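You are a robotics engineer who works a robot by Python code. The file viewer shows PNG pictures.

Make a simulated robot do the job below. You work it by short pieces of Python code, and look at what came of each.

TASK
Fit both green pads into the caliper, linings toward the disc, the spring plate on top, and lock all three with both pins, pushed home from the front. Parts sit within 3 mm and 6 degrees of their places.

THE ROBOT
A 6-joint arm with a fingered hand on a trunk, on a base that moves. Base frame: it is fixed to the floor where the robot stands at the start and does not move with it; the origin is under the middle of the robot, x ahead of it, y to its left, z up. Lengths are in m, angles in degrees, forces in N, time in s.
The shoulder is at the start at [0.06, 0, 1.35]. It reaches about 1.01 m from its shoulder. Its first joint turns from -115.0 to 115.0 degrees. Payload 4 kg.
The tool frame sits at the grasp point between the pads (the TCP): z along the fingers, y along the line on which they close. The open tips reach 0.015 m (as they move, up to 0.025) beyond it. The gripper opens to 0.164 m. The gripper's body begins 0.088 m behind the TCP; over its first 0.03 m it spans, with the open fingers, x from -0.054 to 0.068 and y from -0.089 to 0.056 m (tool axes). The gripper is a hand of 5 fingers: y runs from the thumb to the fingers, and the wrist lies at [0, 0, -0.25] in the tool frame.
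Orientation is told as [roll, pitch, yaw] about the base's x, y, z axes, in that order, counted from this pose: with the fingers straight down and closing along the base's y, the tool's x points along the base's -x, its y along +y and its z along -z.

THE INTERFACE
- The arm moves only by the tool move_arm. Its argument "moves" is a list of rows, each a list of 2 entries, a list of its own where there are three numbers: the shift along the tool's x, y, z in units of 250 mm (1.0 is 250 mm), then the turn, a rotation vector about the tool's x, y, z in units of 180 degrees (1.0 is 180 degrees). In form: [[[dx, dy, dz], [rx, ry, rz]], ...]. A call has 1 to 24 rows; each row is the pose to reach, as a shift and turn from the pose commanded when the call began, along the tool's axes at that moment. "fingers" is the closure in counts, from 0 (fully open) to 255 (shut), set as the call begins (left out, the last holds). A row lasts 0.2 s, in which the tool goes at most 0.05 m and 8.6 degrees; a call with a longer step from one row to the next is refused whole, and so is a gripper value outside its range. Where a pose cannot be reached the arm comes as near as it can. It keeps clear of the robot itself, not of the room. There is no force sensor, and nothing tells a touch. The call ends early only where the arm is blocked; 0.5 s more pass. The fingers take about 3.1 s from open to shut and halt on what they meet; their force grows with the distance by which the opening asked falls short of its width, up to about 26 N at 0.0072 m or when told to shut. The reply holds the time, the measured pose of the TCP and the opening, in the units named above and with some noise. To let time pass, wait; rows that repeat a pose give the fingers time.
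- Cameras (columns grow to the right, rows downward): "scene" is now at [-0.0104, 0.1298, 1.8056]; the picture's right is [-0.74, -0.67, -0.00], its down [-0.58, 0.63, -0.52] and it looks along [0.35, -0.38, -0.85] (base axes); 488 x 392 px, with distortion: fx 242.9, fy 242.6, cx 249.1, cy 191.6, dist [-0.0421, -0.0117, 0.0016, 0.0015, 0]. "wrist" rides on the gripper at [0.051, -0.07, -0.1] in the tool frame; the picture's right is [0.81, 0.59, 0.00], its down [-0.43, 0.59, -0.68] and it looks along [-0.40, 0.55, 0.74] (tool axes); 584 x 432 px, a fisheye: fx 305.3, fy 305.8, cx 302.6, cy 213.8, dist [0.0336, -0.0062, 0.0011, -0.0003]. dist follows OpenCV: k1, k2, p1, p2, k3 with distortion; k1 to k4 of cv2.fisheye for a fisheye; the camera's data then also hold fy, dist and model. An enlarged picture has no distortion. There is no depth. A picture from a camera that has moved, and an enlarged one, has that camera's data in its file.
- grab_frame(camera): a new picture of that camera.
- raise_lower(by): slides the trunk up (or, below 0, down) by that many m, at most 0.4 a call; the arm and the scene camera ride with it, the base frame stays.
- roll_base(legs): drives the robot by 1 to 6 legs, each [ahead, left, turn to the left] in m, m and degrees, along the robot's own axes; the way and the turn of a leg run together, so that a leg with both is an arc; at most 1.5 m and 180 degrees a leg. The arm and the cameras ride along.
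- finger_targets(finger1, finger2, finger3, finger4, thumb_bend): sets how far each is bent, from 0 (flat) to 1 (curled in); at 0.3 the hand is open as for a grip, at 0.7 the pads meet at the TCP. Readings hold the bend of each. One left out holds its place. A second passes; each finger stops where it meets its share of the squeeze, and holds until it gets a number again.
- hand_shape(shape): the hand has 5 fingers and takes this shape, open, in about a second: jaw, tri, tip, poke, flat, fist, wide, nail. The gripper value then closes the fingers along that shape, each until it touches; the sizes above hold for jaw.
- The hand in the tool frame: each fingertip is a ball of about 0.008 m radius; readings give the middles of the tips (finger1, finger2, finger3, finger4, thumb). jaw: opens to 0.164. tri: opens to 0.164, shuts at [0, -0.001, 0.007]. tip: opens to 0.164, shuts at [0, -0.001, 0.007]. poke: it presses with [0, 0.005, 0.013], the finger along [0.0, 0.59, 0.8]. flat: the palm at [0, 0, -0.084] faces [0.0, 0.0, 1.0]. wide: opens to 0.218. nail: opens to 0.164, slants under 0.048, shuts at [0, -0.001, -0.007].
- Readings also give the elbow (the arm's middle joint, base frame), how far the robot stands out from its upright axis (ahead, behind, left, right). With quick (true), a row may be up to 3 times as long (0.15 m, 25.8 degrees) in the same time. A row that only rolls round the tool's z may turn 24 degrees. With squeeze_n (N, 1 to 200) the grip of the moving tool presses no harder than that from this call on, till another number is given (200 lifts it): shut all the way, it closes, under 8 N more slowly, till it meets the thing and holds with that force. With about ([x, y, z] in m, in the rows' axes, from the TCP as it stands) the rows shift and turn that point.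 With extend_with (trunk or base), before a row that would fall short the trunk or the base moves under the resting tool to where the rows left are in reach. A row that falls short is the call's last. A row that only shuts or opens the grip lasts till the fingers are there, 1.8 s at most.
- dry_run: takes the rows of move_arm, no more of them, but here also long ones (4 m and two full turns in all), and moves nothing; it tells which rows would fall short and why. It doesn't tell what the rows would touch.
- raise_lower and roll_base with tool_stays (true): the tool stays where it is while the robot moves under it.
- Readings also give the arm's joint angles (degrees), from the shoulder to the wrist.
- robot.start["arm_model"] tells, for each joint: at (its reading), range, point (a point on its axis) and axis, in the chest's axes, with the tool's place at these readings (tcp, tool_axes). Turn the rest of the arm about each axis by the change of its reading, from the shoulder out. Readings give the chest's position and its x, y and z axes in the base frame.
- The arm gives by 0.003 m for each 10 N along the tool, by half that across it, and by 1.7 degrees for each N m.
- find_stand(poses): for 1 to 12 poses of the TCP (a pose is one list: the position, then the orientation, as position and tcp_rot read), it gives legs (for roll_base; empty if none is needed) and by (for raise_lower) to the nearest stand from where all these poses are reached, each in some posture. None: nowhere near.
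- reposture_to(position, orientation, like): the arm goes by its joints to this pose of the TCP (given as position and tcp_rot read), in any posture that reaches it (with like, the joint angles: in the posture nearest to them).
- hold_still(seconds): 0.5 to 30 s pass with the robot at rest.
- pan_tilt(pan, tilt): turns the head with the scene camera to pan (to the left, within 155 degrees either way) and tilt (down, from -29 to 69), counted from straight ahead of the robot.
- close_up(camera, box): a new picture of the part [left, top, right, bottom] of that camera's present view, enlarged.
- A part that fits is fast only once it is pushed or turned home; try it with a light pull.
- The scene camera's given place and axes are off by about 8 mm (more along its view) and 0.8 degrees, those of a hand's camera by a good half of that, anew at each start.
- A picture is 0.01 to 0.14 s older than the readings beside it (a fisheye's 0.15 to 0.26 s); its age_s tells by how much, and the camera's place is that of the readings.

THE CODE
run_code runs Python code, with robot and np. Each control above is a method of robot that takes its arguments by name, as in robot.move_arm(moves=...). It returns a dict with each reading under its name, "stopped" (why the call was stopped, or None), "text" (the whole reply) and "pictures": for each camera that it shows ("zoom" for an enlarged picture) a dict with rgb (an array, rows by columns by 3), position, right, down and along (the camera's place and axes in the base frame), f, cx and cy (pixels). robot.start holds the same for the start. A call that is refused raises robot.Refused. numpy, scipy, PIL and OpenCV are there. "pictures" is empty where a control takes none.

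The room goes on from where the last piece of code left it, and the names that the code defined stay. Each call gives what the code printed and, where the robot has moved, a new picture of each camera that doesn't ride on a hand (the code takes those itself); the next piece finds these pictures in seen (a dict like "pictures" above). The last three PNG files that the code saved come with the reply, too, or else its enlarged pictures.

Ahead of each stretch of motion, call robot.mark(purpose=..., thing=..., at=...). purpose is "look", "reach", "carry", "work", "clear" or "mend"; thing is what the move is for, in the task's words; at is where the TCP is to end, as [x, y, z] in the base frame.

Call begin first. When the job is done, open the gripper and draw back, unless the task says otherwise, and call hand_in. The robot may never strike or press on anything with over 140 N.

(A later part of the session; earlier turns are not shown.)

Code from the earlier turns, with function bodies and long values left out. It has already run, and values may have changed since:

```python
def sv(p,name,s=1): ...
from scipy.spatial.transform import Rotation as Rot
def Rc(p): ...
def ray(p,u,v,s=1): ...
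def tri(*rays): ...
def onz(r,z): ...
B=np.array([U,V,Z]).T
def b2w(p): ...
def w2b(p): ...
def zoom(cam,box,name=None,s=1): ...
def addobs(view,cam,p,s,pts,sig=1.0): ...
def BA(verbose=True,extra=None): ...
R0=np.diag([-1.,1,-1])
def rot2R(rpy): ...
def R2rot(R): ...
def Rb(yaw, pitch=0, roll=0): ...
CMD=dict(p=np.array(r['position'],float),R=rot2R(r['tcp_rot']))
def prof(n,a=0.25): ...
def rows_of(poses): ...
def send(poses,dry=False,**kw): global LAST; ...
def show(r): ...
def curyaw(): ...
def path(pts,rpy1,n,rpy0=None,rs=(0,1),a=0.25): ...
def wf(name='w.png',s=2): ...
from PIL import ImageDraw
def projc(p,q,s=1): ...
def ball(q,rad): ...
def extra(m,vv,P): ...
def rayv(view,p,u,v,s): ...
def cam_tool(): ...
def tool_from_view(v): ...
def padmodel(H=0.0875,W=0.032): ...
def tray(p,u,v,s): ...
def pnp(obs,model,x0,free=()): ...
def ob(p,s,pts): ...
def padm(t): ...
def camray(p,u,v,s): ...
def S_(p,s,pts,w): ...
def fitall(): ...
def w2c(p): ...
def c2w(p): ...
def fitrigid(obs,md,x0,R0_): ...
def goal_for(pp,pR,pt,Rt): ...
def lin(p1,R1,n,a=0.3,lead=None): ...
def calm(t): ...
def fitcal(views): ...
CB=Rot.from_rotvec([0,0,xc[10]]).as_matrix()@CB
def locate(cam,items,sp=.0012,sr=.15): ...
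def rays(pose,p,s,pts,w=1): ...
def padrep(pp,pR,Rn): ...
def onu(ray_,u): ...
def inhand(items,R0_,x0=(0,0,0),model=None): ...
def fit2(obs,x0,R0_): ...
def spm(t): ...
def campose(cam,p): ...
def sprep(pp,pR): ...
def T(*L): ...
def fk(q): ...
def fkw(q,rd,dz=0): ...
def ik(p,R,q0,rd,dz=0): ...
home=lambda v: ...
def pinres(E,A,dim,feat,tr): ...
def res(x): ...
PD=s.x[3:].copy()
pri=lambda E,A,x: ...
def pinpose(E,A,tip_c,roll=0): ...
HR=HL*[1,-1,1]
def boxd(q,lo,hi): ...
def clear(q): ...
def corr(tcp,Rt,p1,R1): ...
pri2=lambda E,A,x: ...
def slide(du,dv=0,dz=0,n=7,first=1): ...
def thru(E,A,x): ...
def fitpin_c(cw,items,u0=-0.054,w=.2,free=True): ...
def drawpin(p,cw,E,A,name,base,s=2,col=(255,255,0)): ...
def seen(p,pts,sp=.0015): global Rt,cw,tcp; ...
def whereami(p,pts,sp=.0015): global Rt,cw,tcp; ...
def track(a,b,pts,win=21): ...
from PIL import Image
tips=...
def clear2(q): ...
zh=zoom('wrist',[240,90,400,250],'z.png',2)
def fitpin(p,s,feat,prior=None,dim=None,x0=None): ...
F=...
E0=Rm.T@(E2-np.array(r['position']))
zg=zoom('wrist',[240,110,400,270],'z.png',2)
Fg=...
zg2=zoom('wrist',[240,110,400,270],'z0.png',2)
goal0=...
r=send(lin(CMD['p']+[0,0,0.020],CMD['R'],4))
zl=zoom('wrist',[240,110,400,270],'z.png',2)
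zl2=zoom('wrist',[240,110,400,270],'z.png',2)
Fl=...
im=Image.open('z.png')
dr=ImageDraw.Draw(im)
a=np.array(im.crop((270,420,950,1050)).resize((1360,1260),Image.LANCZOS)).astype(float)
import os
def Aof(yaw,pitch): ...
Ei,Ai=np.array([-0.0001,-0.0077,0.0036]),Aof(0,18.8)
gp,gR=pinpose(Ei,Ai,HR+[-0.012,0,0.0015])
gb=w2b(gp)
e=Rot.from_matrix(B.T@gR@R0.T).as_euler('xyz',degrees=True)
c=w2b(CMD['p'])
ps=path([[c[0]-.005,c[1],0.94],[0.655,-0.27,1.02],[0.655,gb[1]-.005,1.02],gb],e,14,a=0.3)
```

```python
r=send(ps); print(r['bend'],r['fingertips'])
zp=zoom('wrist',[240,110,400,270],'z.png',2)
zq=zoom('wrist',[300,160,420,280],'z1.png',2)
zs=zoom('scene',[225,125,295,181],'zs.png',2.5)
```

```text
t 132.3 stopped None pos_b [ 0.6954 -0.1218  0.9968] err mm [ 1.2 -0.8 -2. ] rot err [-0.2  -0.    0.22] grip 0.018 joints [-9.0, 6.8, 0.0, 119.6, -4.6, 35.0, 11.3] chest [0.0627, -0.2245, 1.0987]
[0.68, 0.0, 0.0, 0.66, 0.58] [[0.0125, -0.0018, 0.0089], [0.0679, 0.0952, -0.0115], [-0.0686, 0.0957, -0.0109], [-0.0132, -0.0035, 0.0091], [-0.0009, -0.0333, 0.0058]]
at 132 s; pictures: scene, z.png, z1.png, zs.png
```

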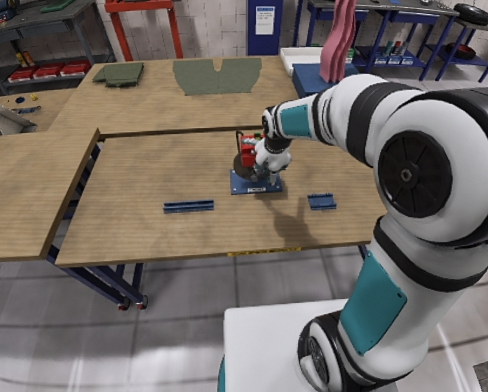

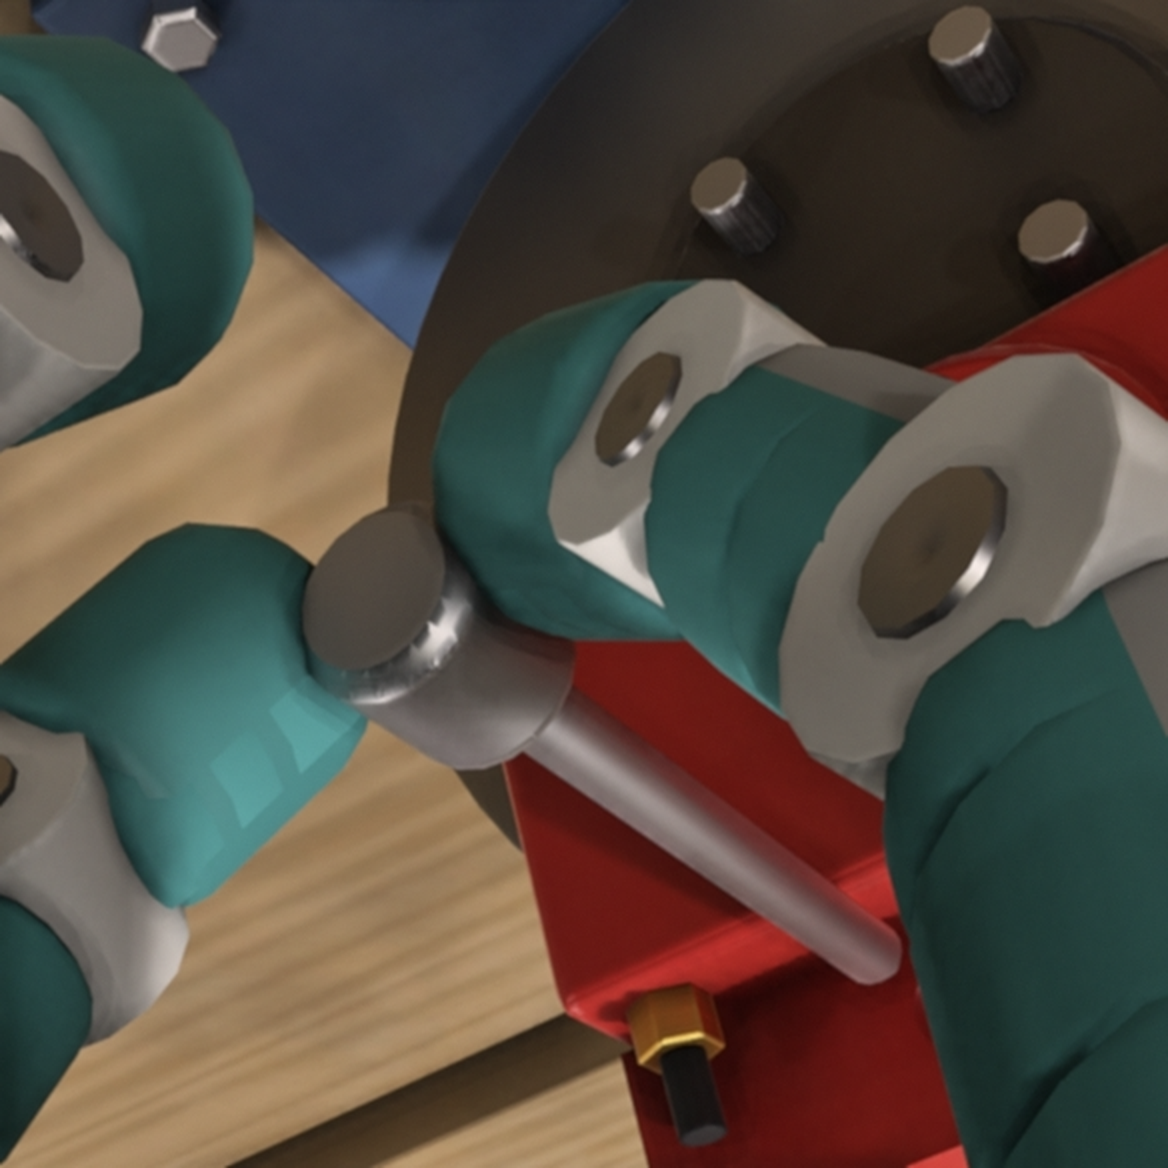

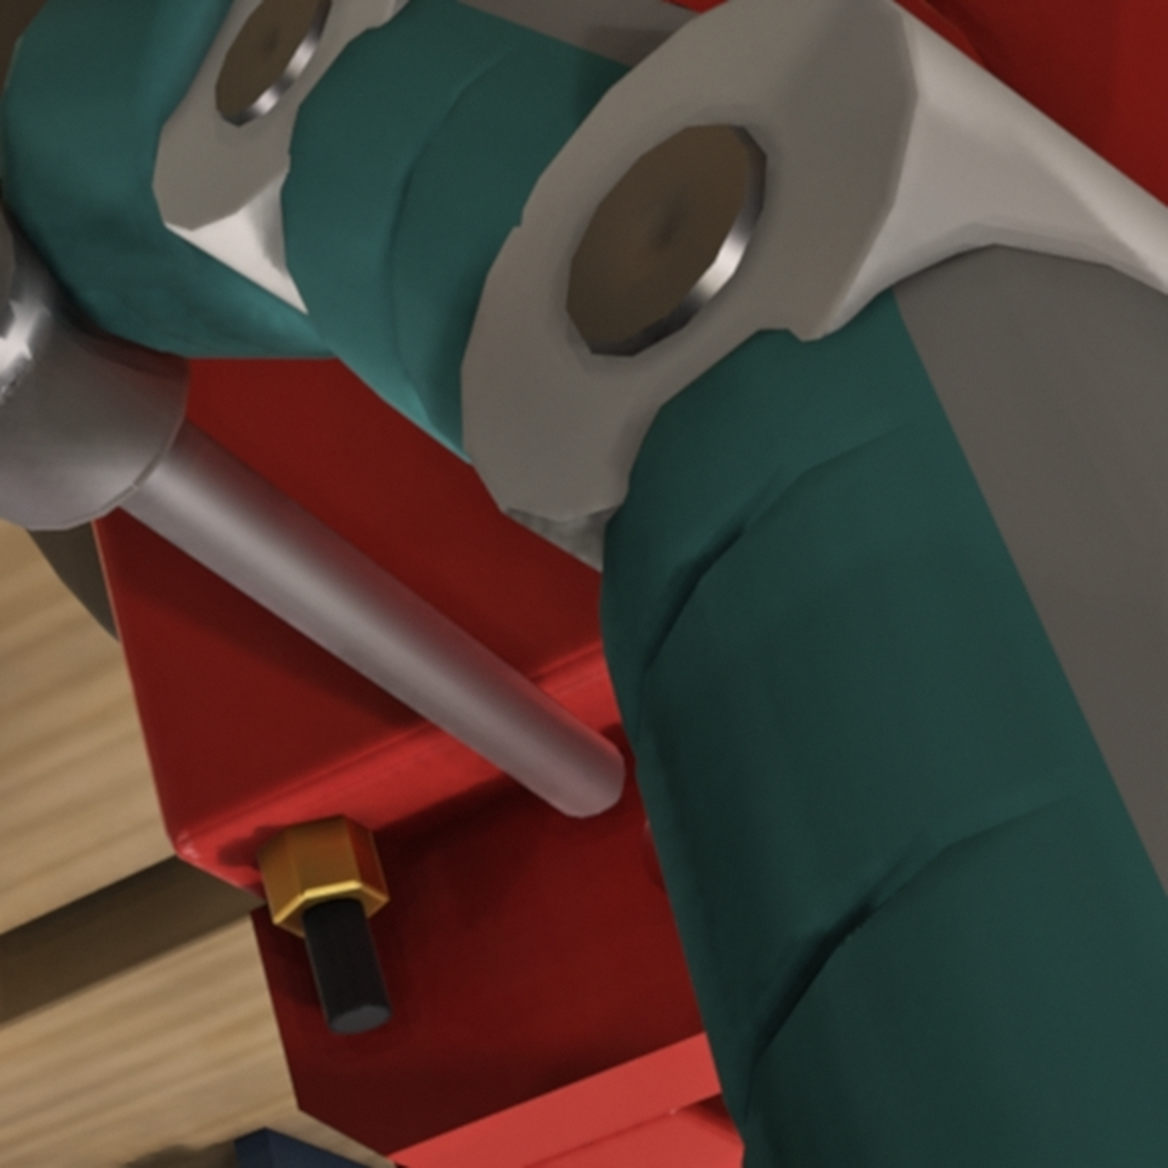

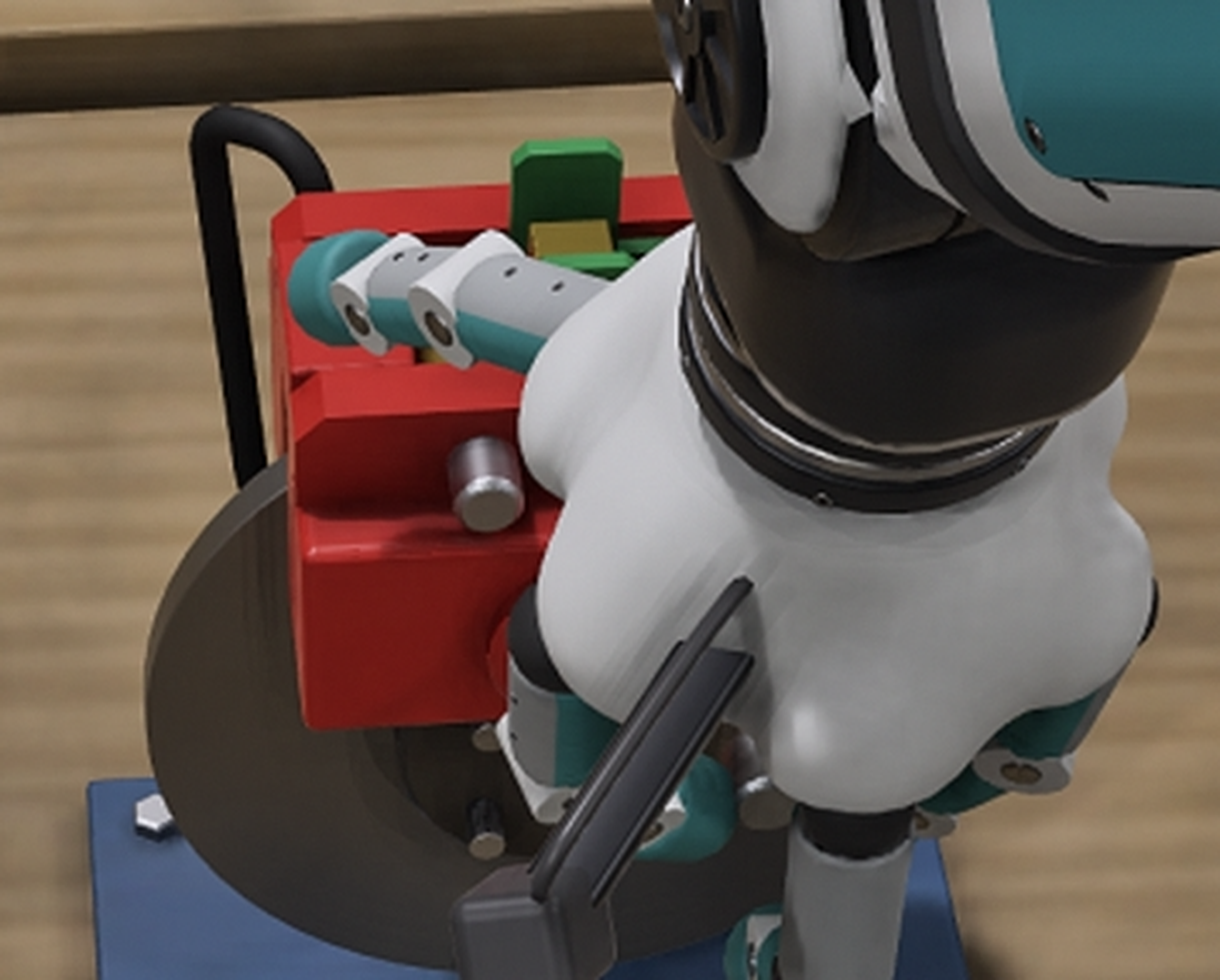

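```python
pw=wf('w.png',2)
zr=zoom('wrist',[310,225,400,315],'z2.png',2)
zL=zoom('wrist',[410,90,540,220],'z3.png',2)
```

```text
at 132 s; pictures: w.png, z2.png, z3.png
```

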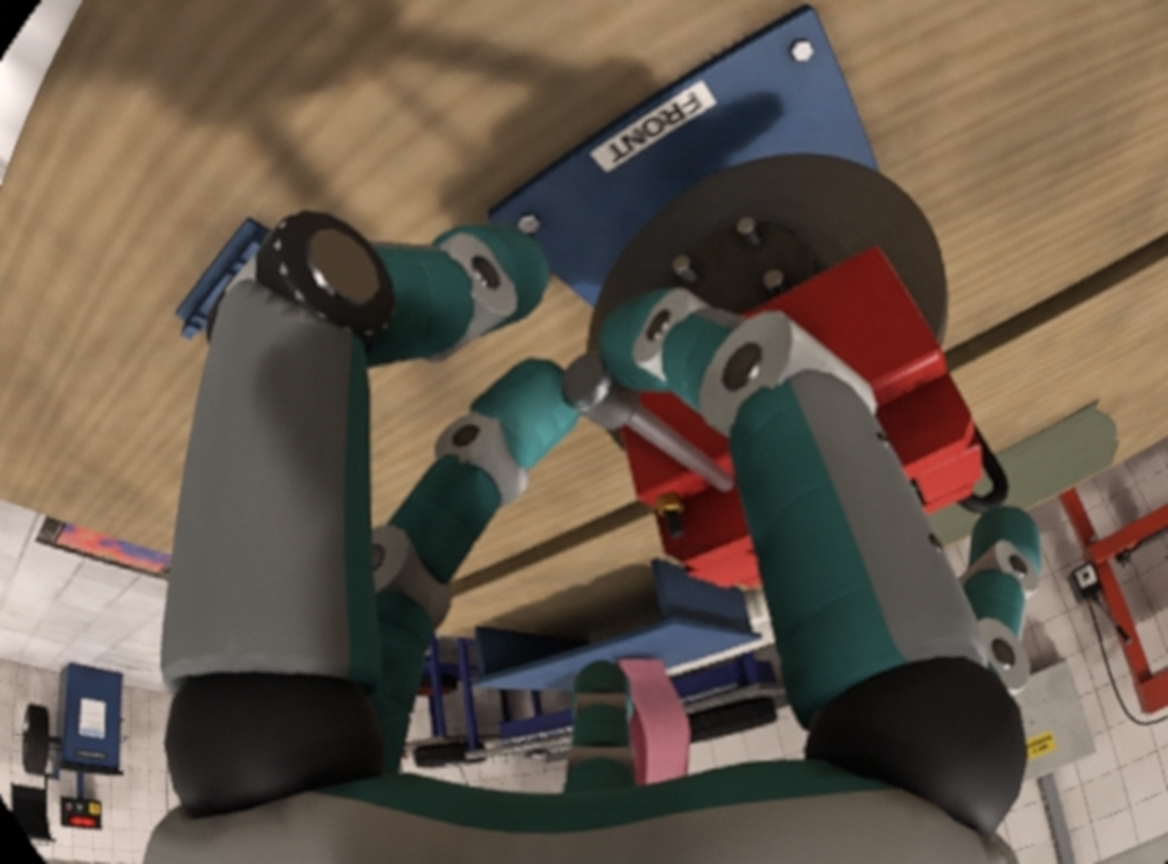

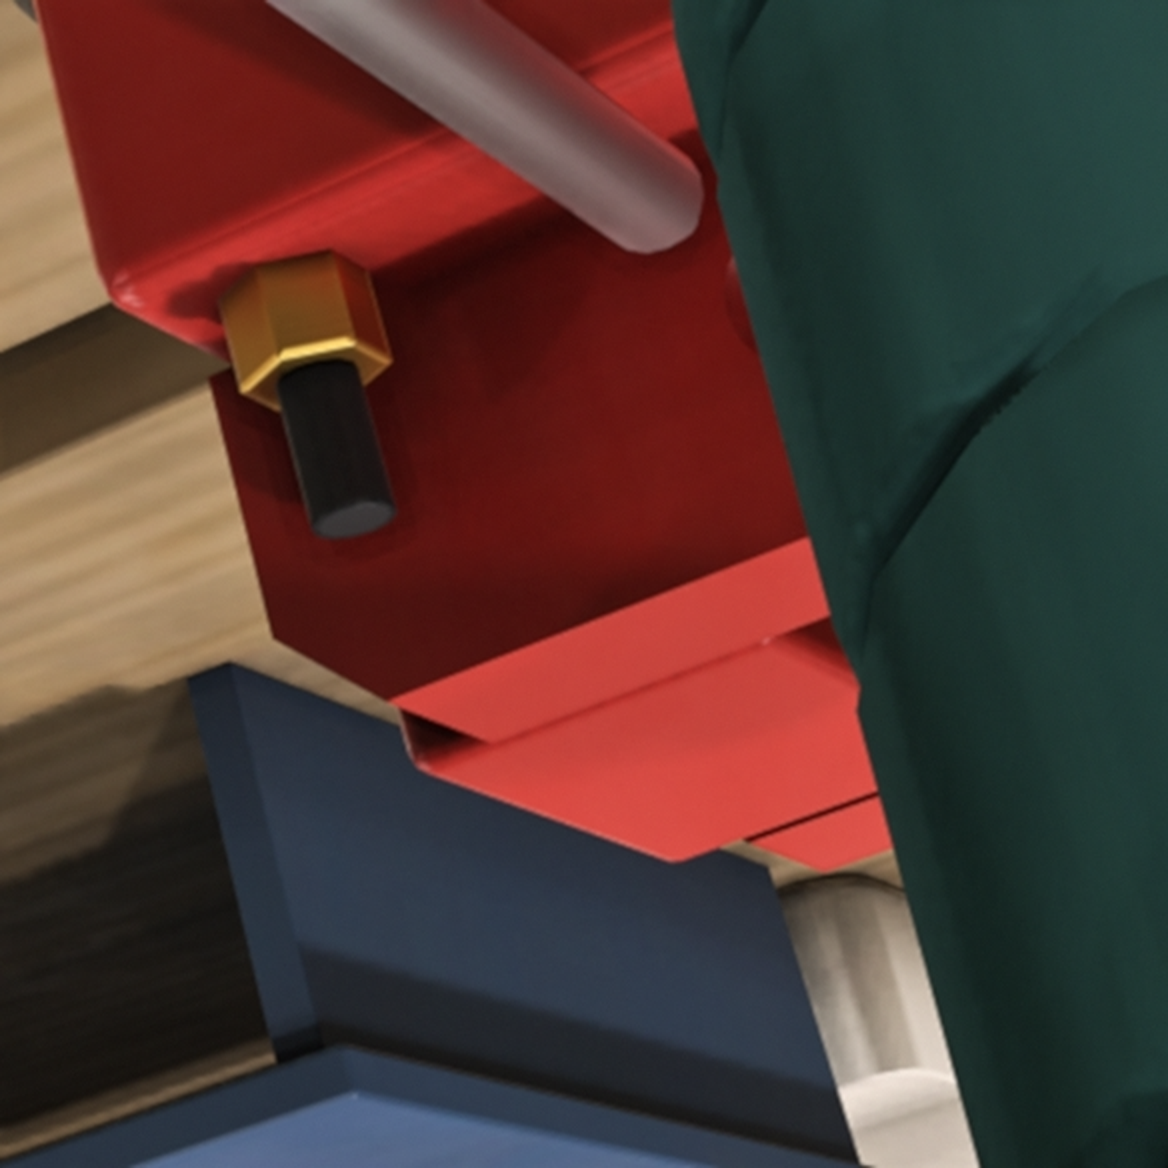

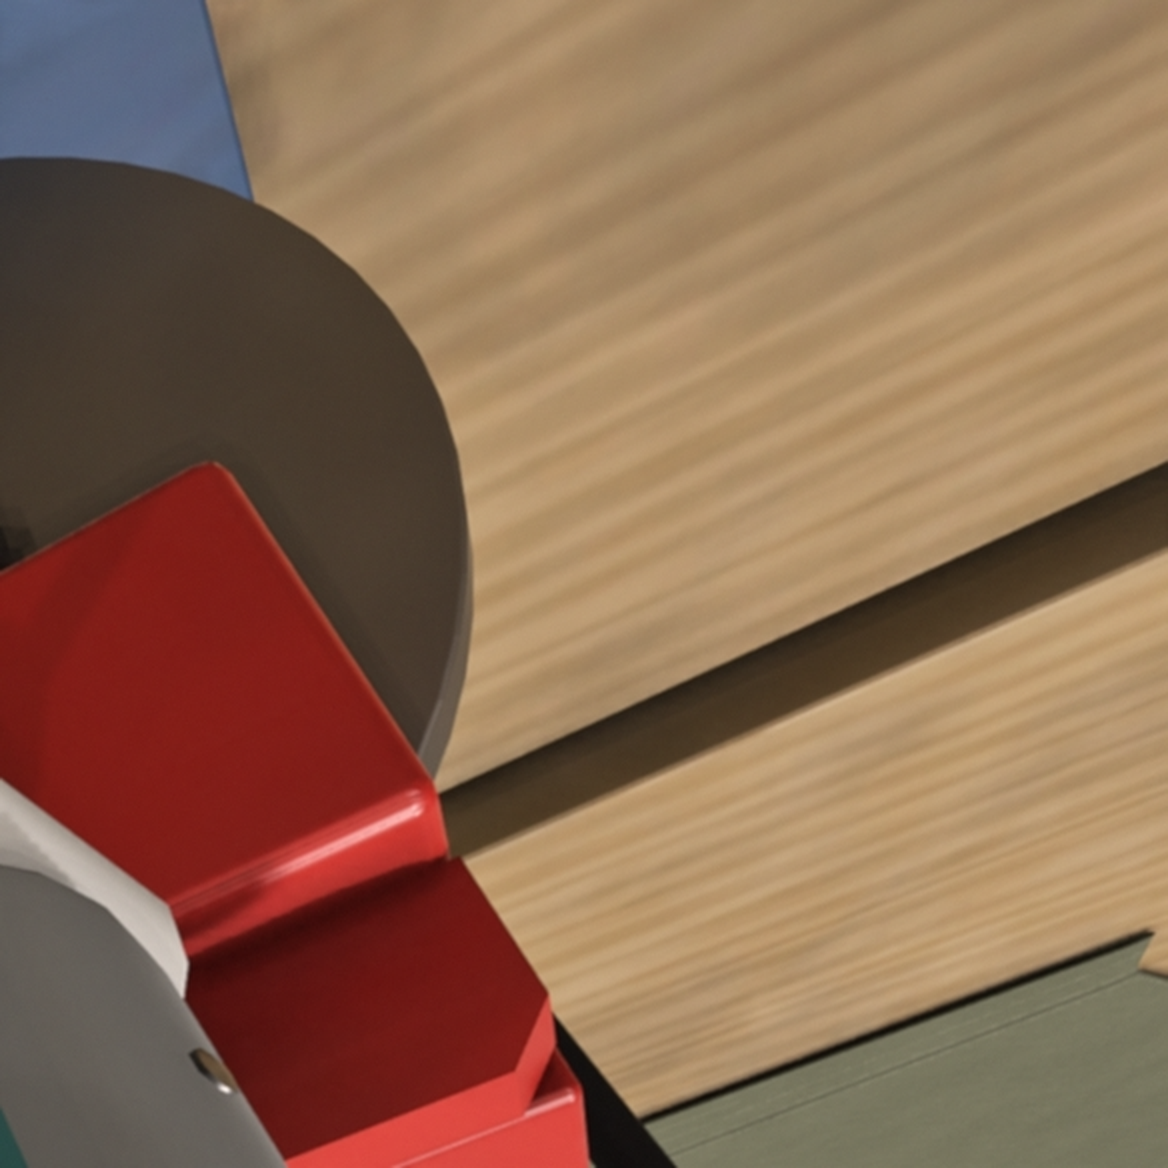

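```python
items=[(zr,2,{'nip':(356,518),'fR0':(273,637),'fR1':(390,700),'fR2':(488,743),'rR2':(747,840),'rR1':(826,871)}),(zL,2,{'fL0':(548,995),'fL1':(516,1072),'fL2':(524,1114)})]
cw=locate('wrist',items,sp=.0015)
cp,cR=cam_tool(); Rt=cw[1]@cR.T; tcp=cw[0]-Rt@cp
print('tcp seen',w2c(tcp)*1e3,'cmd',w2c(CMD['p'])*1e3,'read',w2c(np.array(r['position']))*1e3,'rot',np.degrees(CB.T@Rot.from_matrix(Rt@CMD['R'].T).as_rotvec()))
Fp={'end':[(375,590)],'head':[(340,699),(420,750)],'rim':[(574,660),(565,697),(525,743),(475,767)],
   'shaft':[(600,709),(750,820),(870,912),(540,762),(680,858),(830,962)],'tip':[(882,966)]}
for pr in (None,pri,pri2):
    Ep,Ap=fitpin(zp,2,Fp,prior=pr)
    print('  tip c',w2c(tcp+Rt@(Ep+Ap*PD[3]))*1e3,'end c',w2c(tcp+Rt@Ep)*1e3)
sv(zp,'z.png',2)
im=Image.open('z.png');dr=ImageDraw.Draw(im)
for k,v in Fp.items():
    for q in v: dr.ellipse([q[0]-2,q[1]-2,q[0]+2,q[1]+2],fill=(255,255,0))
a=np.array(im.crop((270,420,950,1050)).resize((1360,1260),Image.LANCZOS)).astype(float)
Image.fromarray((255*(a/255)**.6).astype(np.uint8)).save('z1.png')
drawpin(zr,cw,tcp+Rt@Ep,Rt@Ap,'z3.png','z2.png')
```

```text
wrist shift [-0.6  0.3 -1.4] [-0.06  0.03 -0.04] res px [1.2 1.1 2.3 1.4 0.6 1.1 0.3 1.  0.5]
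tcp seen [-107.0681  -21.1751   -7.4412] cmd [-107.3774  -21.06     -5.7106] read [-106.1577  -21.9323   -7.6838] rot [-0.3145  0.1151  0.0224]
end [-2.6113 -4.7481  8.2061] yaw,pitch [ 0.1615 17.6934] at 5mm [-2.5967  0.2059  9.7865] tip [-2.3646 78.6472 34.8103] rms 0.087 [-0.03  0.13 -0.09  0.12  0.09  0.05  0.1  -0.18 -0.05 -0.11  0.03 -0.06 -0.04 -0.07 -0.02 -0.01]
  tip c [-21.4131 -23.5485 -15.2081] end c [-108.936   -23.8382  -16.7214]
end [-0.4259 -7.8447  3.9635] yaw,pitch [-0.4823 18.3969] at 5mm [-0.4697 -2.9106  5.6046] tip [-1.1628 75.2151 31.5889] rms 0.145 [-0.29  0.08 -0.19  0.01 -0.03 -0.09  0.02 -0.18 -0.05 -0.3  -0.08 -0.1  -0.05 -0.12 -0.14 -0.04 -0.19]
  tip c [-25.6968 -22.3377 -13.2626] end c [-113.2293  -21.6379  -13.7066]
end [-0.8082 -7.4382  4.551 ] yaw,pitch [-0.2238 18.2368] at 5mm [-0.8285 -2.4994  6.1783] tip [-1.15   75.7008 31.945 ] rms 0.199 [-0.26  0.13 -0.21 -0.03 -0.06 -0.02  0.07 -0.16 -0.06 -0.27 -0.1  -0.17 -0.06 -0.09 -0.05  0.13 -0.37 -0.52]
  tip c [-25.1227 -22.3257 -13.4444] end c [-112.6559  -22.0222  -14.1308]
at 132 s; pictures: z.png, z1.png, z3.png
```

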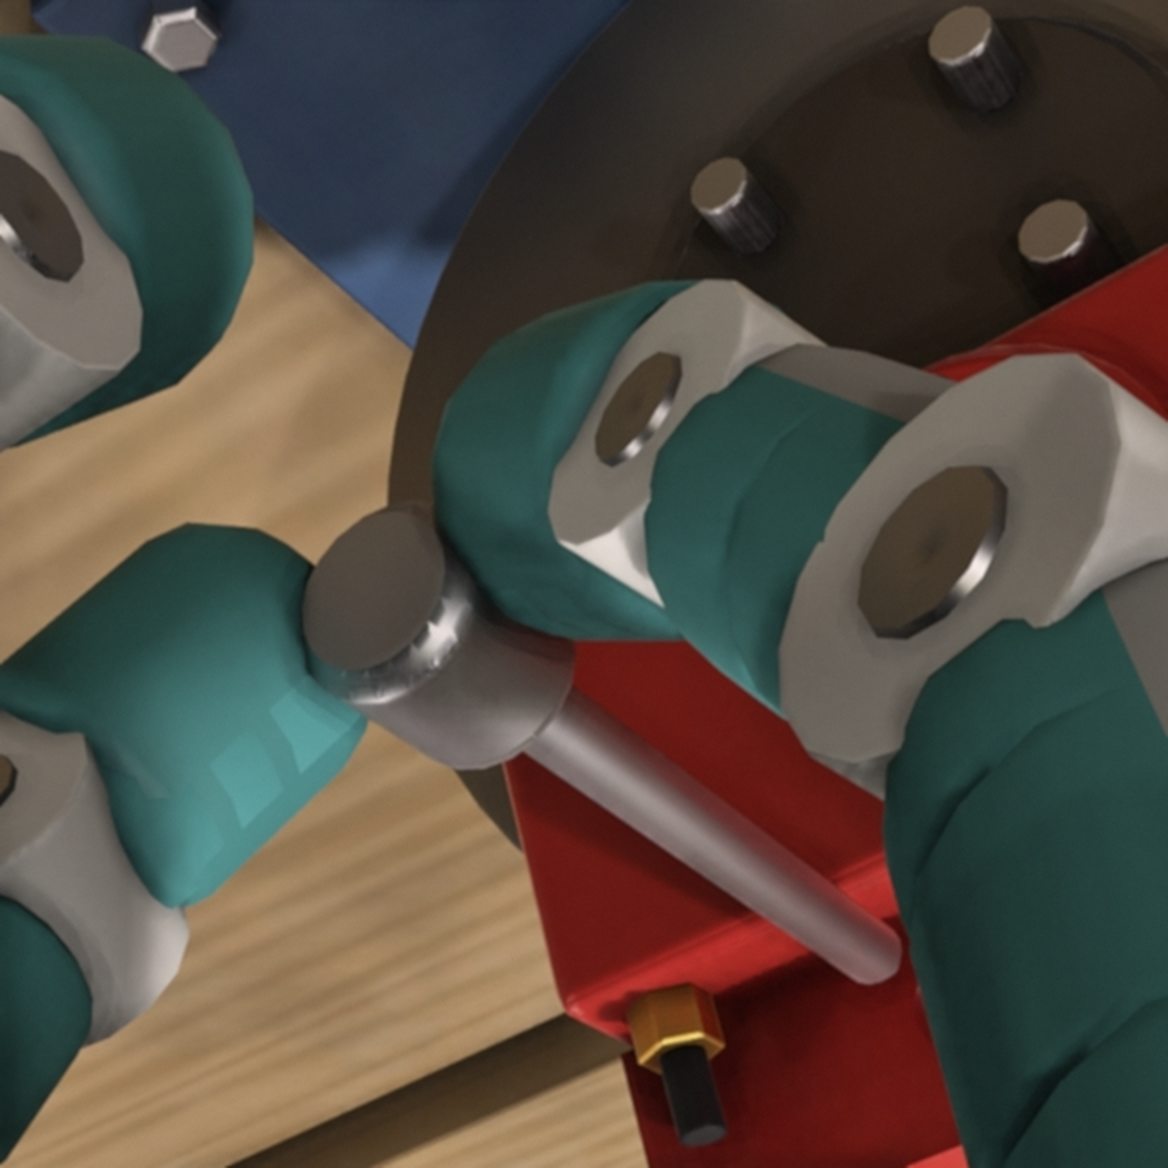

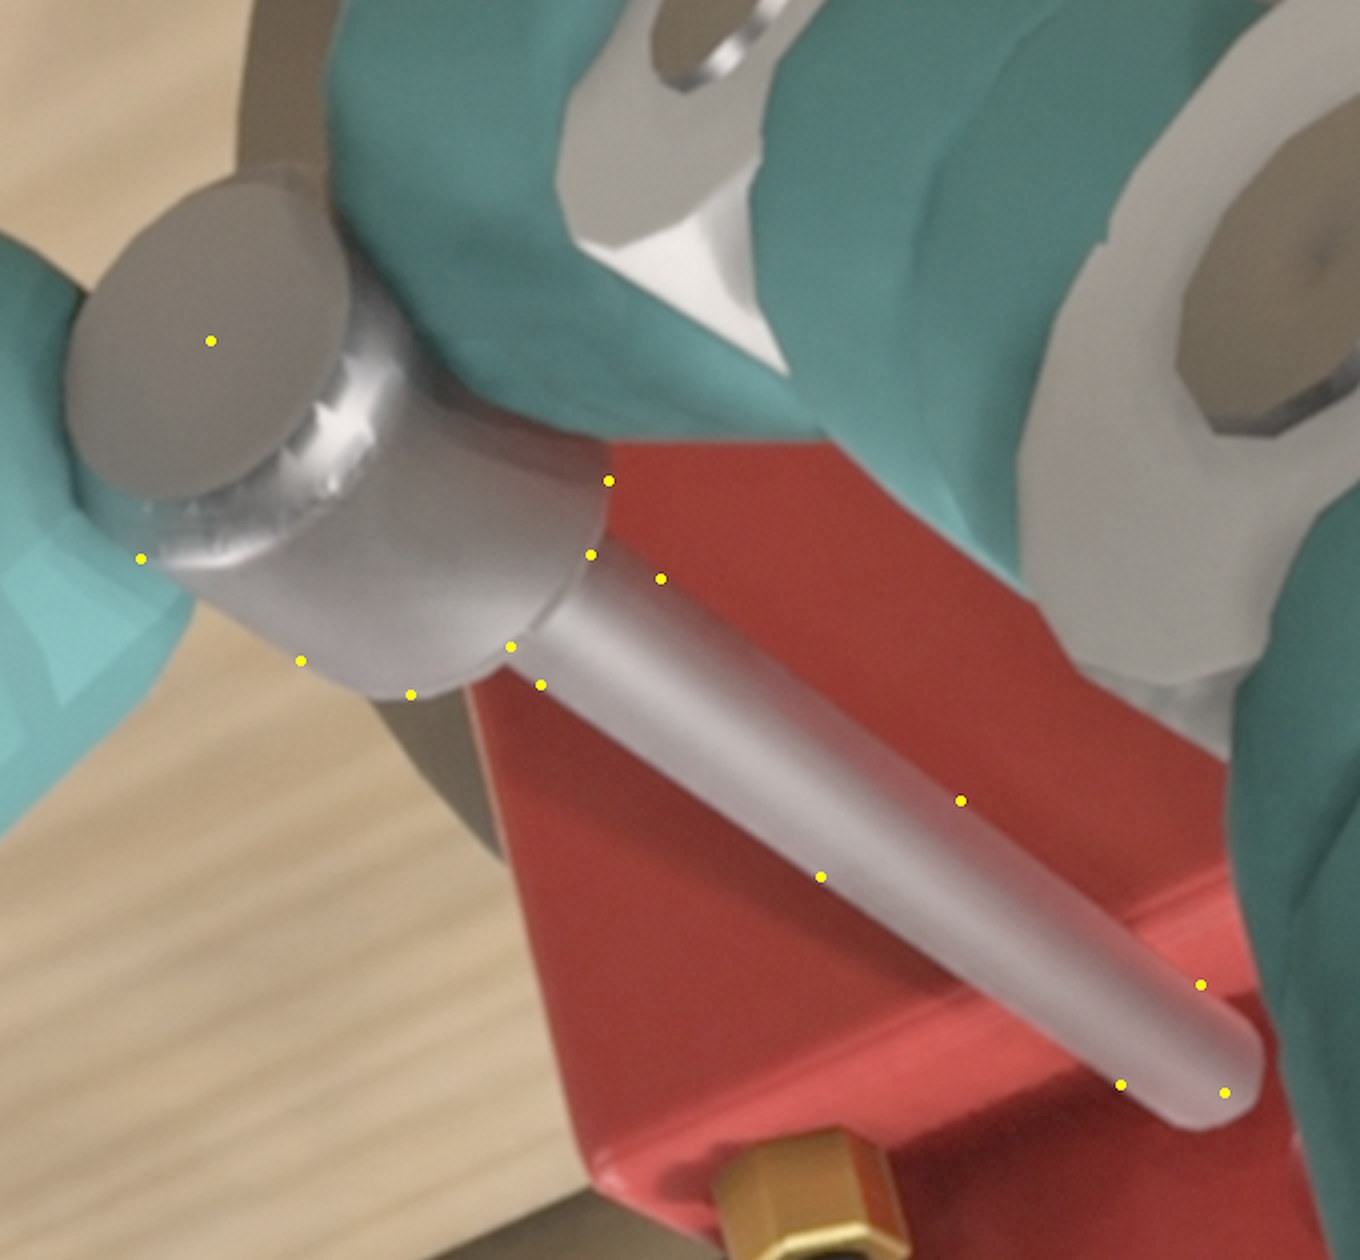

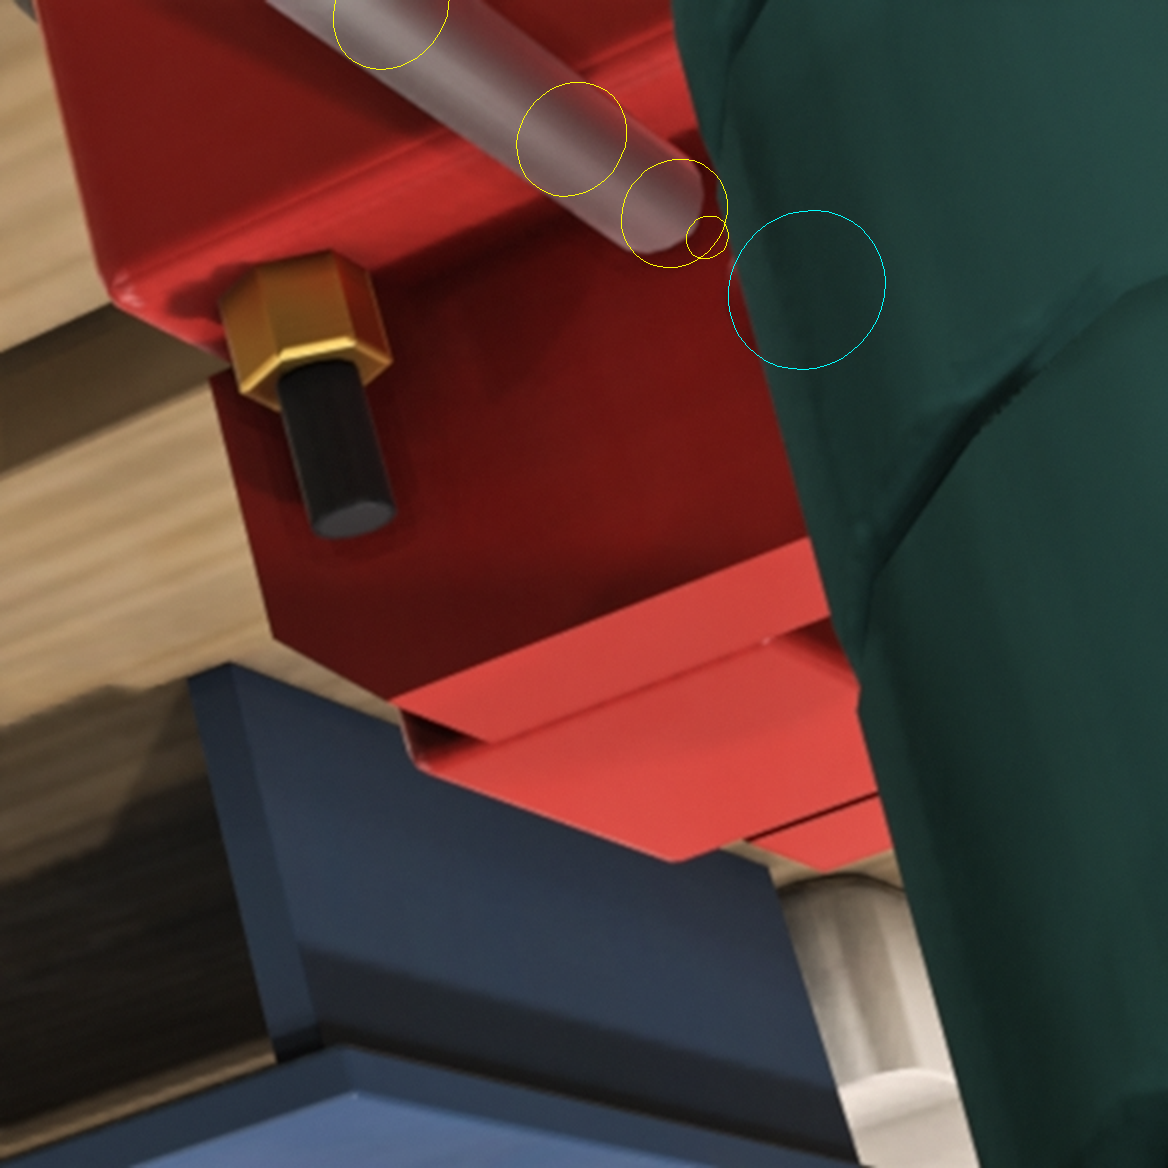

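```python
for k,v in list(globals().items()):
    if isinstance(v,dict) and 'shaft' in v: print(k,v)
for tip in ([(896,975)],[]):
  Fp['tip']=tip
  for pr in (None,pri,pri2):
    Ep,Ap=fitpin(zp,2,Fp,prior=pr)
    print('  tip c',w2c(tcp+Rt@(Ep+Ap*PD[3]))*1e3,'end c',w2c(tcp+Rt@Ep)*1e3)
```

```text
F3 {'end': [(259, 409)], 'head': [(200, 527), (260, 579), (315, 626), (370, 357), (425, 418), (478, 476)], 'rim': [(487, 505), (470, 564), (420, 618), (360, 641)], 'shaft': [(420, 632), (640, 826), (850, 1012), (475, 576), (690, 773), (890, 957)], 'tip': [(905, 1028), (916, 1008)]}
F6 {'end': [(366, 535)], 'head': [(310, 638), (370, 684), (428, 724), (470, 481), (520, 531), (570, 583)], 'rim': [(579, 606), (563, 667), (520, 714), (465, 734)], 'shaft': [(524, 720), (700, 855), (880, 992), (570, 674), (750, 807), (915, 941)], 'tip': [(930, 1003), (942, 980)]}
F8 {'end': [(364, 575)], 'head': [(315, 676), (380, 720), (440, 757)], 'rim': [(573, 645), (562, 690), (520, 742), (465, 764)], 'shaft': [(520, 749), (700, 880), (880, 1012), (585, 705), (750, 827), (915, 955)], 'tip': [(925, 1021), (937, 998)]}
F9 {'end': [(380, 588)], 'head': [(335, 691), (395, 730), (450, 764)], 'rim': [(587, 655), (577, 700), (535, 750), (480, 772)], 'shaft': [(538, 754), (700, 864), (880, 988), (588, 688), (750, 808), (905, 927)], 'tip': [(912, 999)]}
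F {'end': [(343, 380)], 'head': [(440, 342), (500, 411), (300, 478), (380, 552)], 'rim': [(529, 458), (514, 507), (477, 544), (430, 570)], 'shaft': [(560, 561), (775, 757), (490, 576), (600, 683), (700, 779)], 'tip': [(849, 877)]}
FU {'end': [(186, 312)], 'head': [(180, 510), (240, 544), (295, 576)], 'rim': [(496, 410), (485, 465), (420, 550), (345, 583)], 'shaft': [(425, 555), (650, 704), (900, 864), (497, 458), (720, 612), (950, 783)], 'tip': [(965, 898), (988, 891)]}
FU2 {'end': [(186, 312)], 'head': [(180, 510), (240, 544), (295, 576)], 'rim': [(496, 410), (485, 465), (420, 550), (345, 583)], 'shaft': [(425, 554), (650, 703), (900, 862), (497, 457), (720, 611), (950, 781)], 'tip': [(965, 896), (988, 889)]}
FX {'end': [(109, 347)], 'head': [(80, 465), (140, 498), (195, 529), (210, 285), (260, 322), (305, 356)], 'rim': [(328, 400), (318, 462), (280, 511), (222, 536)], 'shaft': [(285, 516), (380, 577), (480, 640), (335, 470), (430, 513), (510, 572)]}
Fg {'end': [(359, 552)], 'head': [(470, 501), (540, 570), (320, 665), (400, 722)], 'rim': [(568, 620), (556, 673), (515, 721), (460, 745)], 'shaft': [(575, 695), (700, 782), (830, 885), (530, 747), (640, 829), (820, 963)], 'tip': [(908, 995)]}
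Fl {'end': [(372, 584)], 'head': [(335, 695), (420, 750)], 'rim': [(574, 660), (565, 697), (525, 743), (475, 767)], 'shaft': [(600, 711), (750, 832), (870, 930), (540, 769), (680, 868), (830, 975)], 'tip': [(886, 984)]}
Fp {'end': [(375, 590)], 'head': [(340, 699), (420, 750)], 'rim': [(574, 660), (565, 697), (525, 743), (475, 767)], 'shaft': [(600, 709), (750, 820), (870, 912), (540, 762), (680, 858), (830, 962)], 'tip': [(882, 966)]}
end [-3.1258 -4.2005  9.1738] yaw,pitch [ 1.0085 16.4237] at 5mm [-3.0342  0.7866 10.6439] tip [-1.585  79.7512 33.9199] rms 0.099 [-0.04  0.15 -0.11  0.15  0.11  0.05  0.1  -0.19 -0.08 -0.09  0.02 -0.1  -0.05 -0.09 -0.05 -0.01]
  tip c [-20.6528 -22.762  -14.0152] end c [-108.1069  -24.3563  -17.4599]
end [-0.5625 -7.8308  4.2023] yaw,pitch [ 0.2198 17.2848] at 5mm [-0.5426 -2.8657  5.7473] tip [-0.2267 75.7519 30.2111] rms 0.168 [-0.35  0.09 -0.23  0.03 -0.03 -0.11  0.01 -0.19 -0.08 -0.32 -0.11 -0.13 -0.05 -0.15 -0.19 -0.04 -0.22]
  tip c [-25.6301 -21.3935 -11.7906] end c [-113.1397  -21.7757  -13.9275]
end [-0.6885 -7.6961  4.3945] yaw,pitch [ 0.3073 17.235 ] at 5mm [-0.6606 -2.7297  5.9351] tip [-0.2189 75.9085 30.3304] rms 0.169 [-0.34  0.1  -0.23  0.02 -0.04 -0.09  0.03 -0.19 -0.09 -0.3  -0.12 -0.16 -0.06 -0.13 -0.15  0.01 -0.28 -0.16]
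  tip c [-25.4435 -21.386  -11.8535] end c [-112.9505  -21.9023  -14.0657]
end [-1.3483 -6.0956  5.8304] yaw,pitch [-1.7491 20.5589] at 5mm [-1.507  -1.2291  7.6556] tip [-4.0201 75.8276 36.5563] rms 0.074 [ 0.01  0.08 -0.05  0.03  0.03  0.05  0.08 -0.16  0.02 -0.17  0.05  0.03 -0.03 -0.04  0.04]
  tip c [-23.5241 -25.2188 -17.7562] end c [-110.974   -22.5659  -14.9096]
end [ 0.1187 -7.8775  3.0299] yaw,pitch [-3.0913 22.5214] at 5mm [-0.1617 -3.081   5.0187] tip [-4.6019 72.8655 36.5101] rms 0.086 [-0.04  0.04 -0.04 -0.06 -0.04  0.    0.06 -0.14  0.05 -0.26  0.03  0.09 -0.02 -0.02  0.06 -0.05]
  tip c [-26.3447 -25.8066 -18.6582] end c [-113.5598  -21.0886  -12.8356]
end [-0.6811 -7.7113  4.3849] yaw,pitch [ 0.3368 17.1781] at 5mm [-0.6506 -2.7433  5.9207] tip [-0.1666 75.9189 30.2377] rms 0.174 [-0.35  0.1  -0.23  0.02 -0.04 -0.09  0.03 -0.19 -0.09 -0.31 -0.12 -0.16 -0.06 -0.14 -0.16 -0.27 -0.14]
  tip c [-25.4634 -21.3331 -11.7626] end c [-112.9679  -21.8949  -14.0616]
at 132 s; pictures: none, as the robot has not moved
```

```python
_pinres=pinres
def pinres(E,A,dim,feat,tr):
    f={k:v for k,v in feat.items() if k!='tip2'}
    out=list(_pinres(E,A,dim,f,tr))
    for q in feat.get('tip2',[]):
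        o,d=tr(*q); n=A-d*(A@d); n/=np.linalg.norm(n)
        out.append(((o-(E+A*(dim[3]-.0015)))@n-TIPR)*1e3)
    return np.array(out)
TIPR=.0015
Fg2=dict(Fg); Fg2['shaft']=Fg['shaft'][1:]; Fg2.pop('tip'); Fg2['tip2']=[(922,1004)]
F2=dict(F); F2['shaft']=F['shaft'][1:]; F2.pop('tip'); F2['tip2']=[(862,887)]
Fl2=dict(Fl); Fl2.pop('tip'); Fl2['tip2']=[(899,993)]
Fp2=dict(Fp); Fp2.pop('tip'); Fp2['tip2']=[(895,974)]
for TIPR in (.0015,.0005,.0025):
    print('TIPR',TIPR)
    print('hover'); fitpin(zh,2,F2,x0=list(E0)+[0,np.radians(15)])
    print('tray'); fitpin(zg,2,Fg2)
    print('lift'); fitpin(zl2,2,Fl2,prior=pri)
    print('now'); 
    for pr in (None,pri):
        Ep,Ap=fitpin(zp,2,Fp2,prior=pr)
        print('  tip c',w2c(tcp+Rt@(Ep+Ap*PD[3]))*1e3,'end c',w2c(tcp+Rt@Ep)*1e3)
ims=[Image.fromarray(q['rgb']).resize((1168,1168),Image.LANCZOS).crop((820,890,960,1030)).resize((560,560),Image.LANCZOS) for q in (zg,zg2,zl2,zp)]
W=Image.new('RGB',(1120,1120))
for i,q in enumerate(ims): W.paste(q,((i%2)*560,(i//2)*560))
W.save('z.png')
```

```text
TIPR 0.0015
hover
end [  2.9537 -17.1947  32.9472] yaw,pitch [-0.0473 15.2766] at 5mm [  2.9494 -12.1784  34.3172] tip [ 2.8814 67.2487 56.0112] rms 0.127 [-0.04  0.15 -0.07  0.08 -0.22  0.02  0.17  0.04  0.06 -0.2   0.09  0.11 -0.25 -0.01  0.15 -0.  ]
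tray
end [ 0.0634 -9.7711  4.8643] yaw,pitch [-0.1698 15.2857] at 5mm [ 0.048  -4.7551  6.2352] tip [-0.1961 74.6682 27.9417] rms 0.12 [-0.04  0.12 -0.09  0.24 -0.12  0.06  0.05  0.02  0.03 -0.09 -0.05 -0.29 -0.    0.08 -0.01 -0.2   0.02]
lift
end [-0.2011 -8.0566  3.8354] yaw,pitch [-1.3955 18.0167] at 5mm [-0.3277 -3.113   5.4432] tip [-2.3329 75.1629 30.9019] rms 0.132 [-0.12  0.07 -0.1   0.07 -0.1  -0.04  0.07 -0.14 -0.04 -0.13 -0.14 -0.23  0.1  -0.11 -0.31  0.03 -0.12]
now
end [-2.1004 -5.2947  7.2452] yaw,pitch [-0.6308 18.8783] at 5mm [-2.1576 -0.3747  8.9276] tip [-3.0641 77.528  35.5668] rms 0.077 [-0.01  0.11 -0.07  0.08  0.06  0.05  0.09 -0.17 -0.02 -0.14  0.04 -0.03 -0.04 -0.06  0.    0.01]
  tip c [-22.2307 -24.2542 -16.2794] end c [-109.7617  -23.3235  -15.9892]
end [-0.2822 -7.8619  3.7164] yaw,pitch [-1.1791 19.4907] at 5mm [-0.3892 -2.961   5.451 ] tip [-2.0835 74.6408 32.9172] rms 0.122 [-0.23  0.07 -0.15 -0.   -0.04 -0.06  0.03 -0.17 -0.02 -0.29 -0.06 -0.05 -0.04 -0.1  -0.1   0.03 -0.15]
  tip c [-25.8149 -23.2663 -14.6998] end c [-113.3249  -21.493   -13.4788]
TIPR 0.0005
hover
end [  2.821  -17.0882  33.304 ] yaw,pitch [ 0.3236 14.3939] at 5mm [  2.8504 -12.0515  34.5966] tip [ 3.3154 67.6991 55.0641] rms 0.125 [-0.05  0.15 -0.08  0.09 -0.21  0.04  0.18  0.02  0.07 -0.19  0.07  0.09 -0.25 -0.02  0.13 -0.  ]
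tray
end [-0.1116 -9.6248  5.2084] yaw,pitch [ 0.2943 14.5051] at 5mm [-0.0849 -4.5906  6.5108] tip [ 0.338  75.1204 27.1329] rms 0.128 [-0.07  0.12 -0.1   0.26 -0.11  0.08  0.06  0.01  0.03 -0.09 -0.07 -0.3  -0.02  0.08 -0.02 -0.22  0.02]
lift
end [-0.2893 -8.0469  3.9926] yaw,pitch [-0.9576 17.2958] at 5mm [-0.3762 -3.0827  5.5384] tip [-1.7522 75.5198 30.014 ] rms 0.147 [-0.16  0.07 -0.12  0.08 -0.1  -0.06  0.06 -0.14 -0.06 -0.14 -0.16 -0.26  0.09 -0.12 -0.34  0.04 -0.14]
now
end [-2.4413 -4.9313  7.8868] yaw,pitch [-0.1009 18.0834] at 5mm [-2.4505  0.0118  9.5008] tip [-2.5954 78.2812 35.0581] rms 0.083 [-0.02  0.12 -0.08  0.11  0.08  0.05  0.09 -0.18 -0.04 -0.12  0.03 -0.05 -0.04 -0.07 -0.02  0.01]
  tip c [-21.6803 -23.7814 -15.5588] end c [-109.2119  -23.667   -16.4786]
end [-0.373  -7.8539  3.8739] yaw,pitch [-0.7313 18.7821] at 5mm [-0.4394 -2.9312  5.548 ] tip [-1.4903 75.0145 32.0557] rms 0.137 [-0.27  0.08 -0.18  0.01 -0.03 -0.08  0.02 -0.18 -0.04 -0.3  -0.07 -0.08 -0.04 -0.12 -0.13  0.03 -0.17]
  tip c [-25.7371 -22.668  -13.7673] end c [-113.2668  -21.5845  -13.6249]
TIPR 0.0025
hover
end [  3.0893 -17.302   32.5828] yaw,pitch [-0.4151 16.1521] at 5mm [  3.0516 -12.3074  34.0294] tip [ 2.4551 66.7769 56.9339] rms 0.129 [-0.02  0.15 -0.06  0.06 -0.22  0.01  0.16  0.06  0.06 -0.21  0.1   0.12 -0.25 -0.01  0.16 -0.01]
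tray
end [ 0.2415 -9.9189  4.5147] yaw,pitch [-0.6311 16.0615] at 5mm [ 0.1842 -4.9222  5.9533] tip [-0.7227 74.1955 28.7319] rms 0.113 [-0.02  0.11 -0.07  0.22 -0.13  0.04  0.04  0.03  0.03 -0.09 -0.03 -0.28  0.02  0.08 -0.   -0.18  0.01]
lift
end [-0.1122 -8.0646  3.6777] yaw,pitch [-1.8305 18.7332] at 5mm [-0.2783 -3.1426  5.3469] tip [-2.9084 74.7922 31.7767] rms 0.118 [-0.08  0.06 -0.08  0.05 -0.1  -0.03  0.07 -0.13 -0.02 -0.12 -0.12 -0.21  0.1  -0.09 -0.28  0.03 -0.1 ]
now
end [-1.751  -5.6667  6.5881] yaw,pitch [-1.1585 19.6707] at 5mm [-1.8562 -0.7712  8.3381] tip [-3.5209 76.7445 36.048 ] rms 0.073 [-0.    0.1  -0.06  0.06  0.05  0.05  0.09 -0.17 -0.   -0.15  0.04 -0.   -0.03 -0.05  0.02  0.  ]
  tip c [-22.8185 -24.7151 -16.9838] end c [-110.3248  -22.9717  -15.4878]
end [-0.1909 -7.8683  3.5587] yaw,pitch [-1.6239 20.195 ] at 5mm [-0.3383 -2.9899  5.3531] tip [-2.6716 74.2537 33.7655] rms 0.109 [-0.19  0.06 -0.13 -0.02 -0.04 -0.05  0.03 -0.17 -0.01 -0.28 -0.04 -0.02 -0.03 -0.08 -0.07  0.02 -0.13]
  tip c [-25.9096 -23.8595 -15.6242] end c [-113.3815  -21.4009  -13.3319]
at 132 s; pictures: z.png
```

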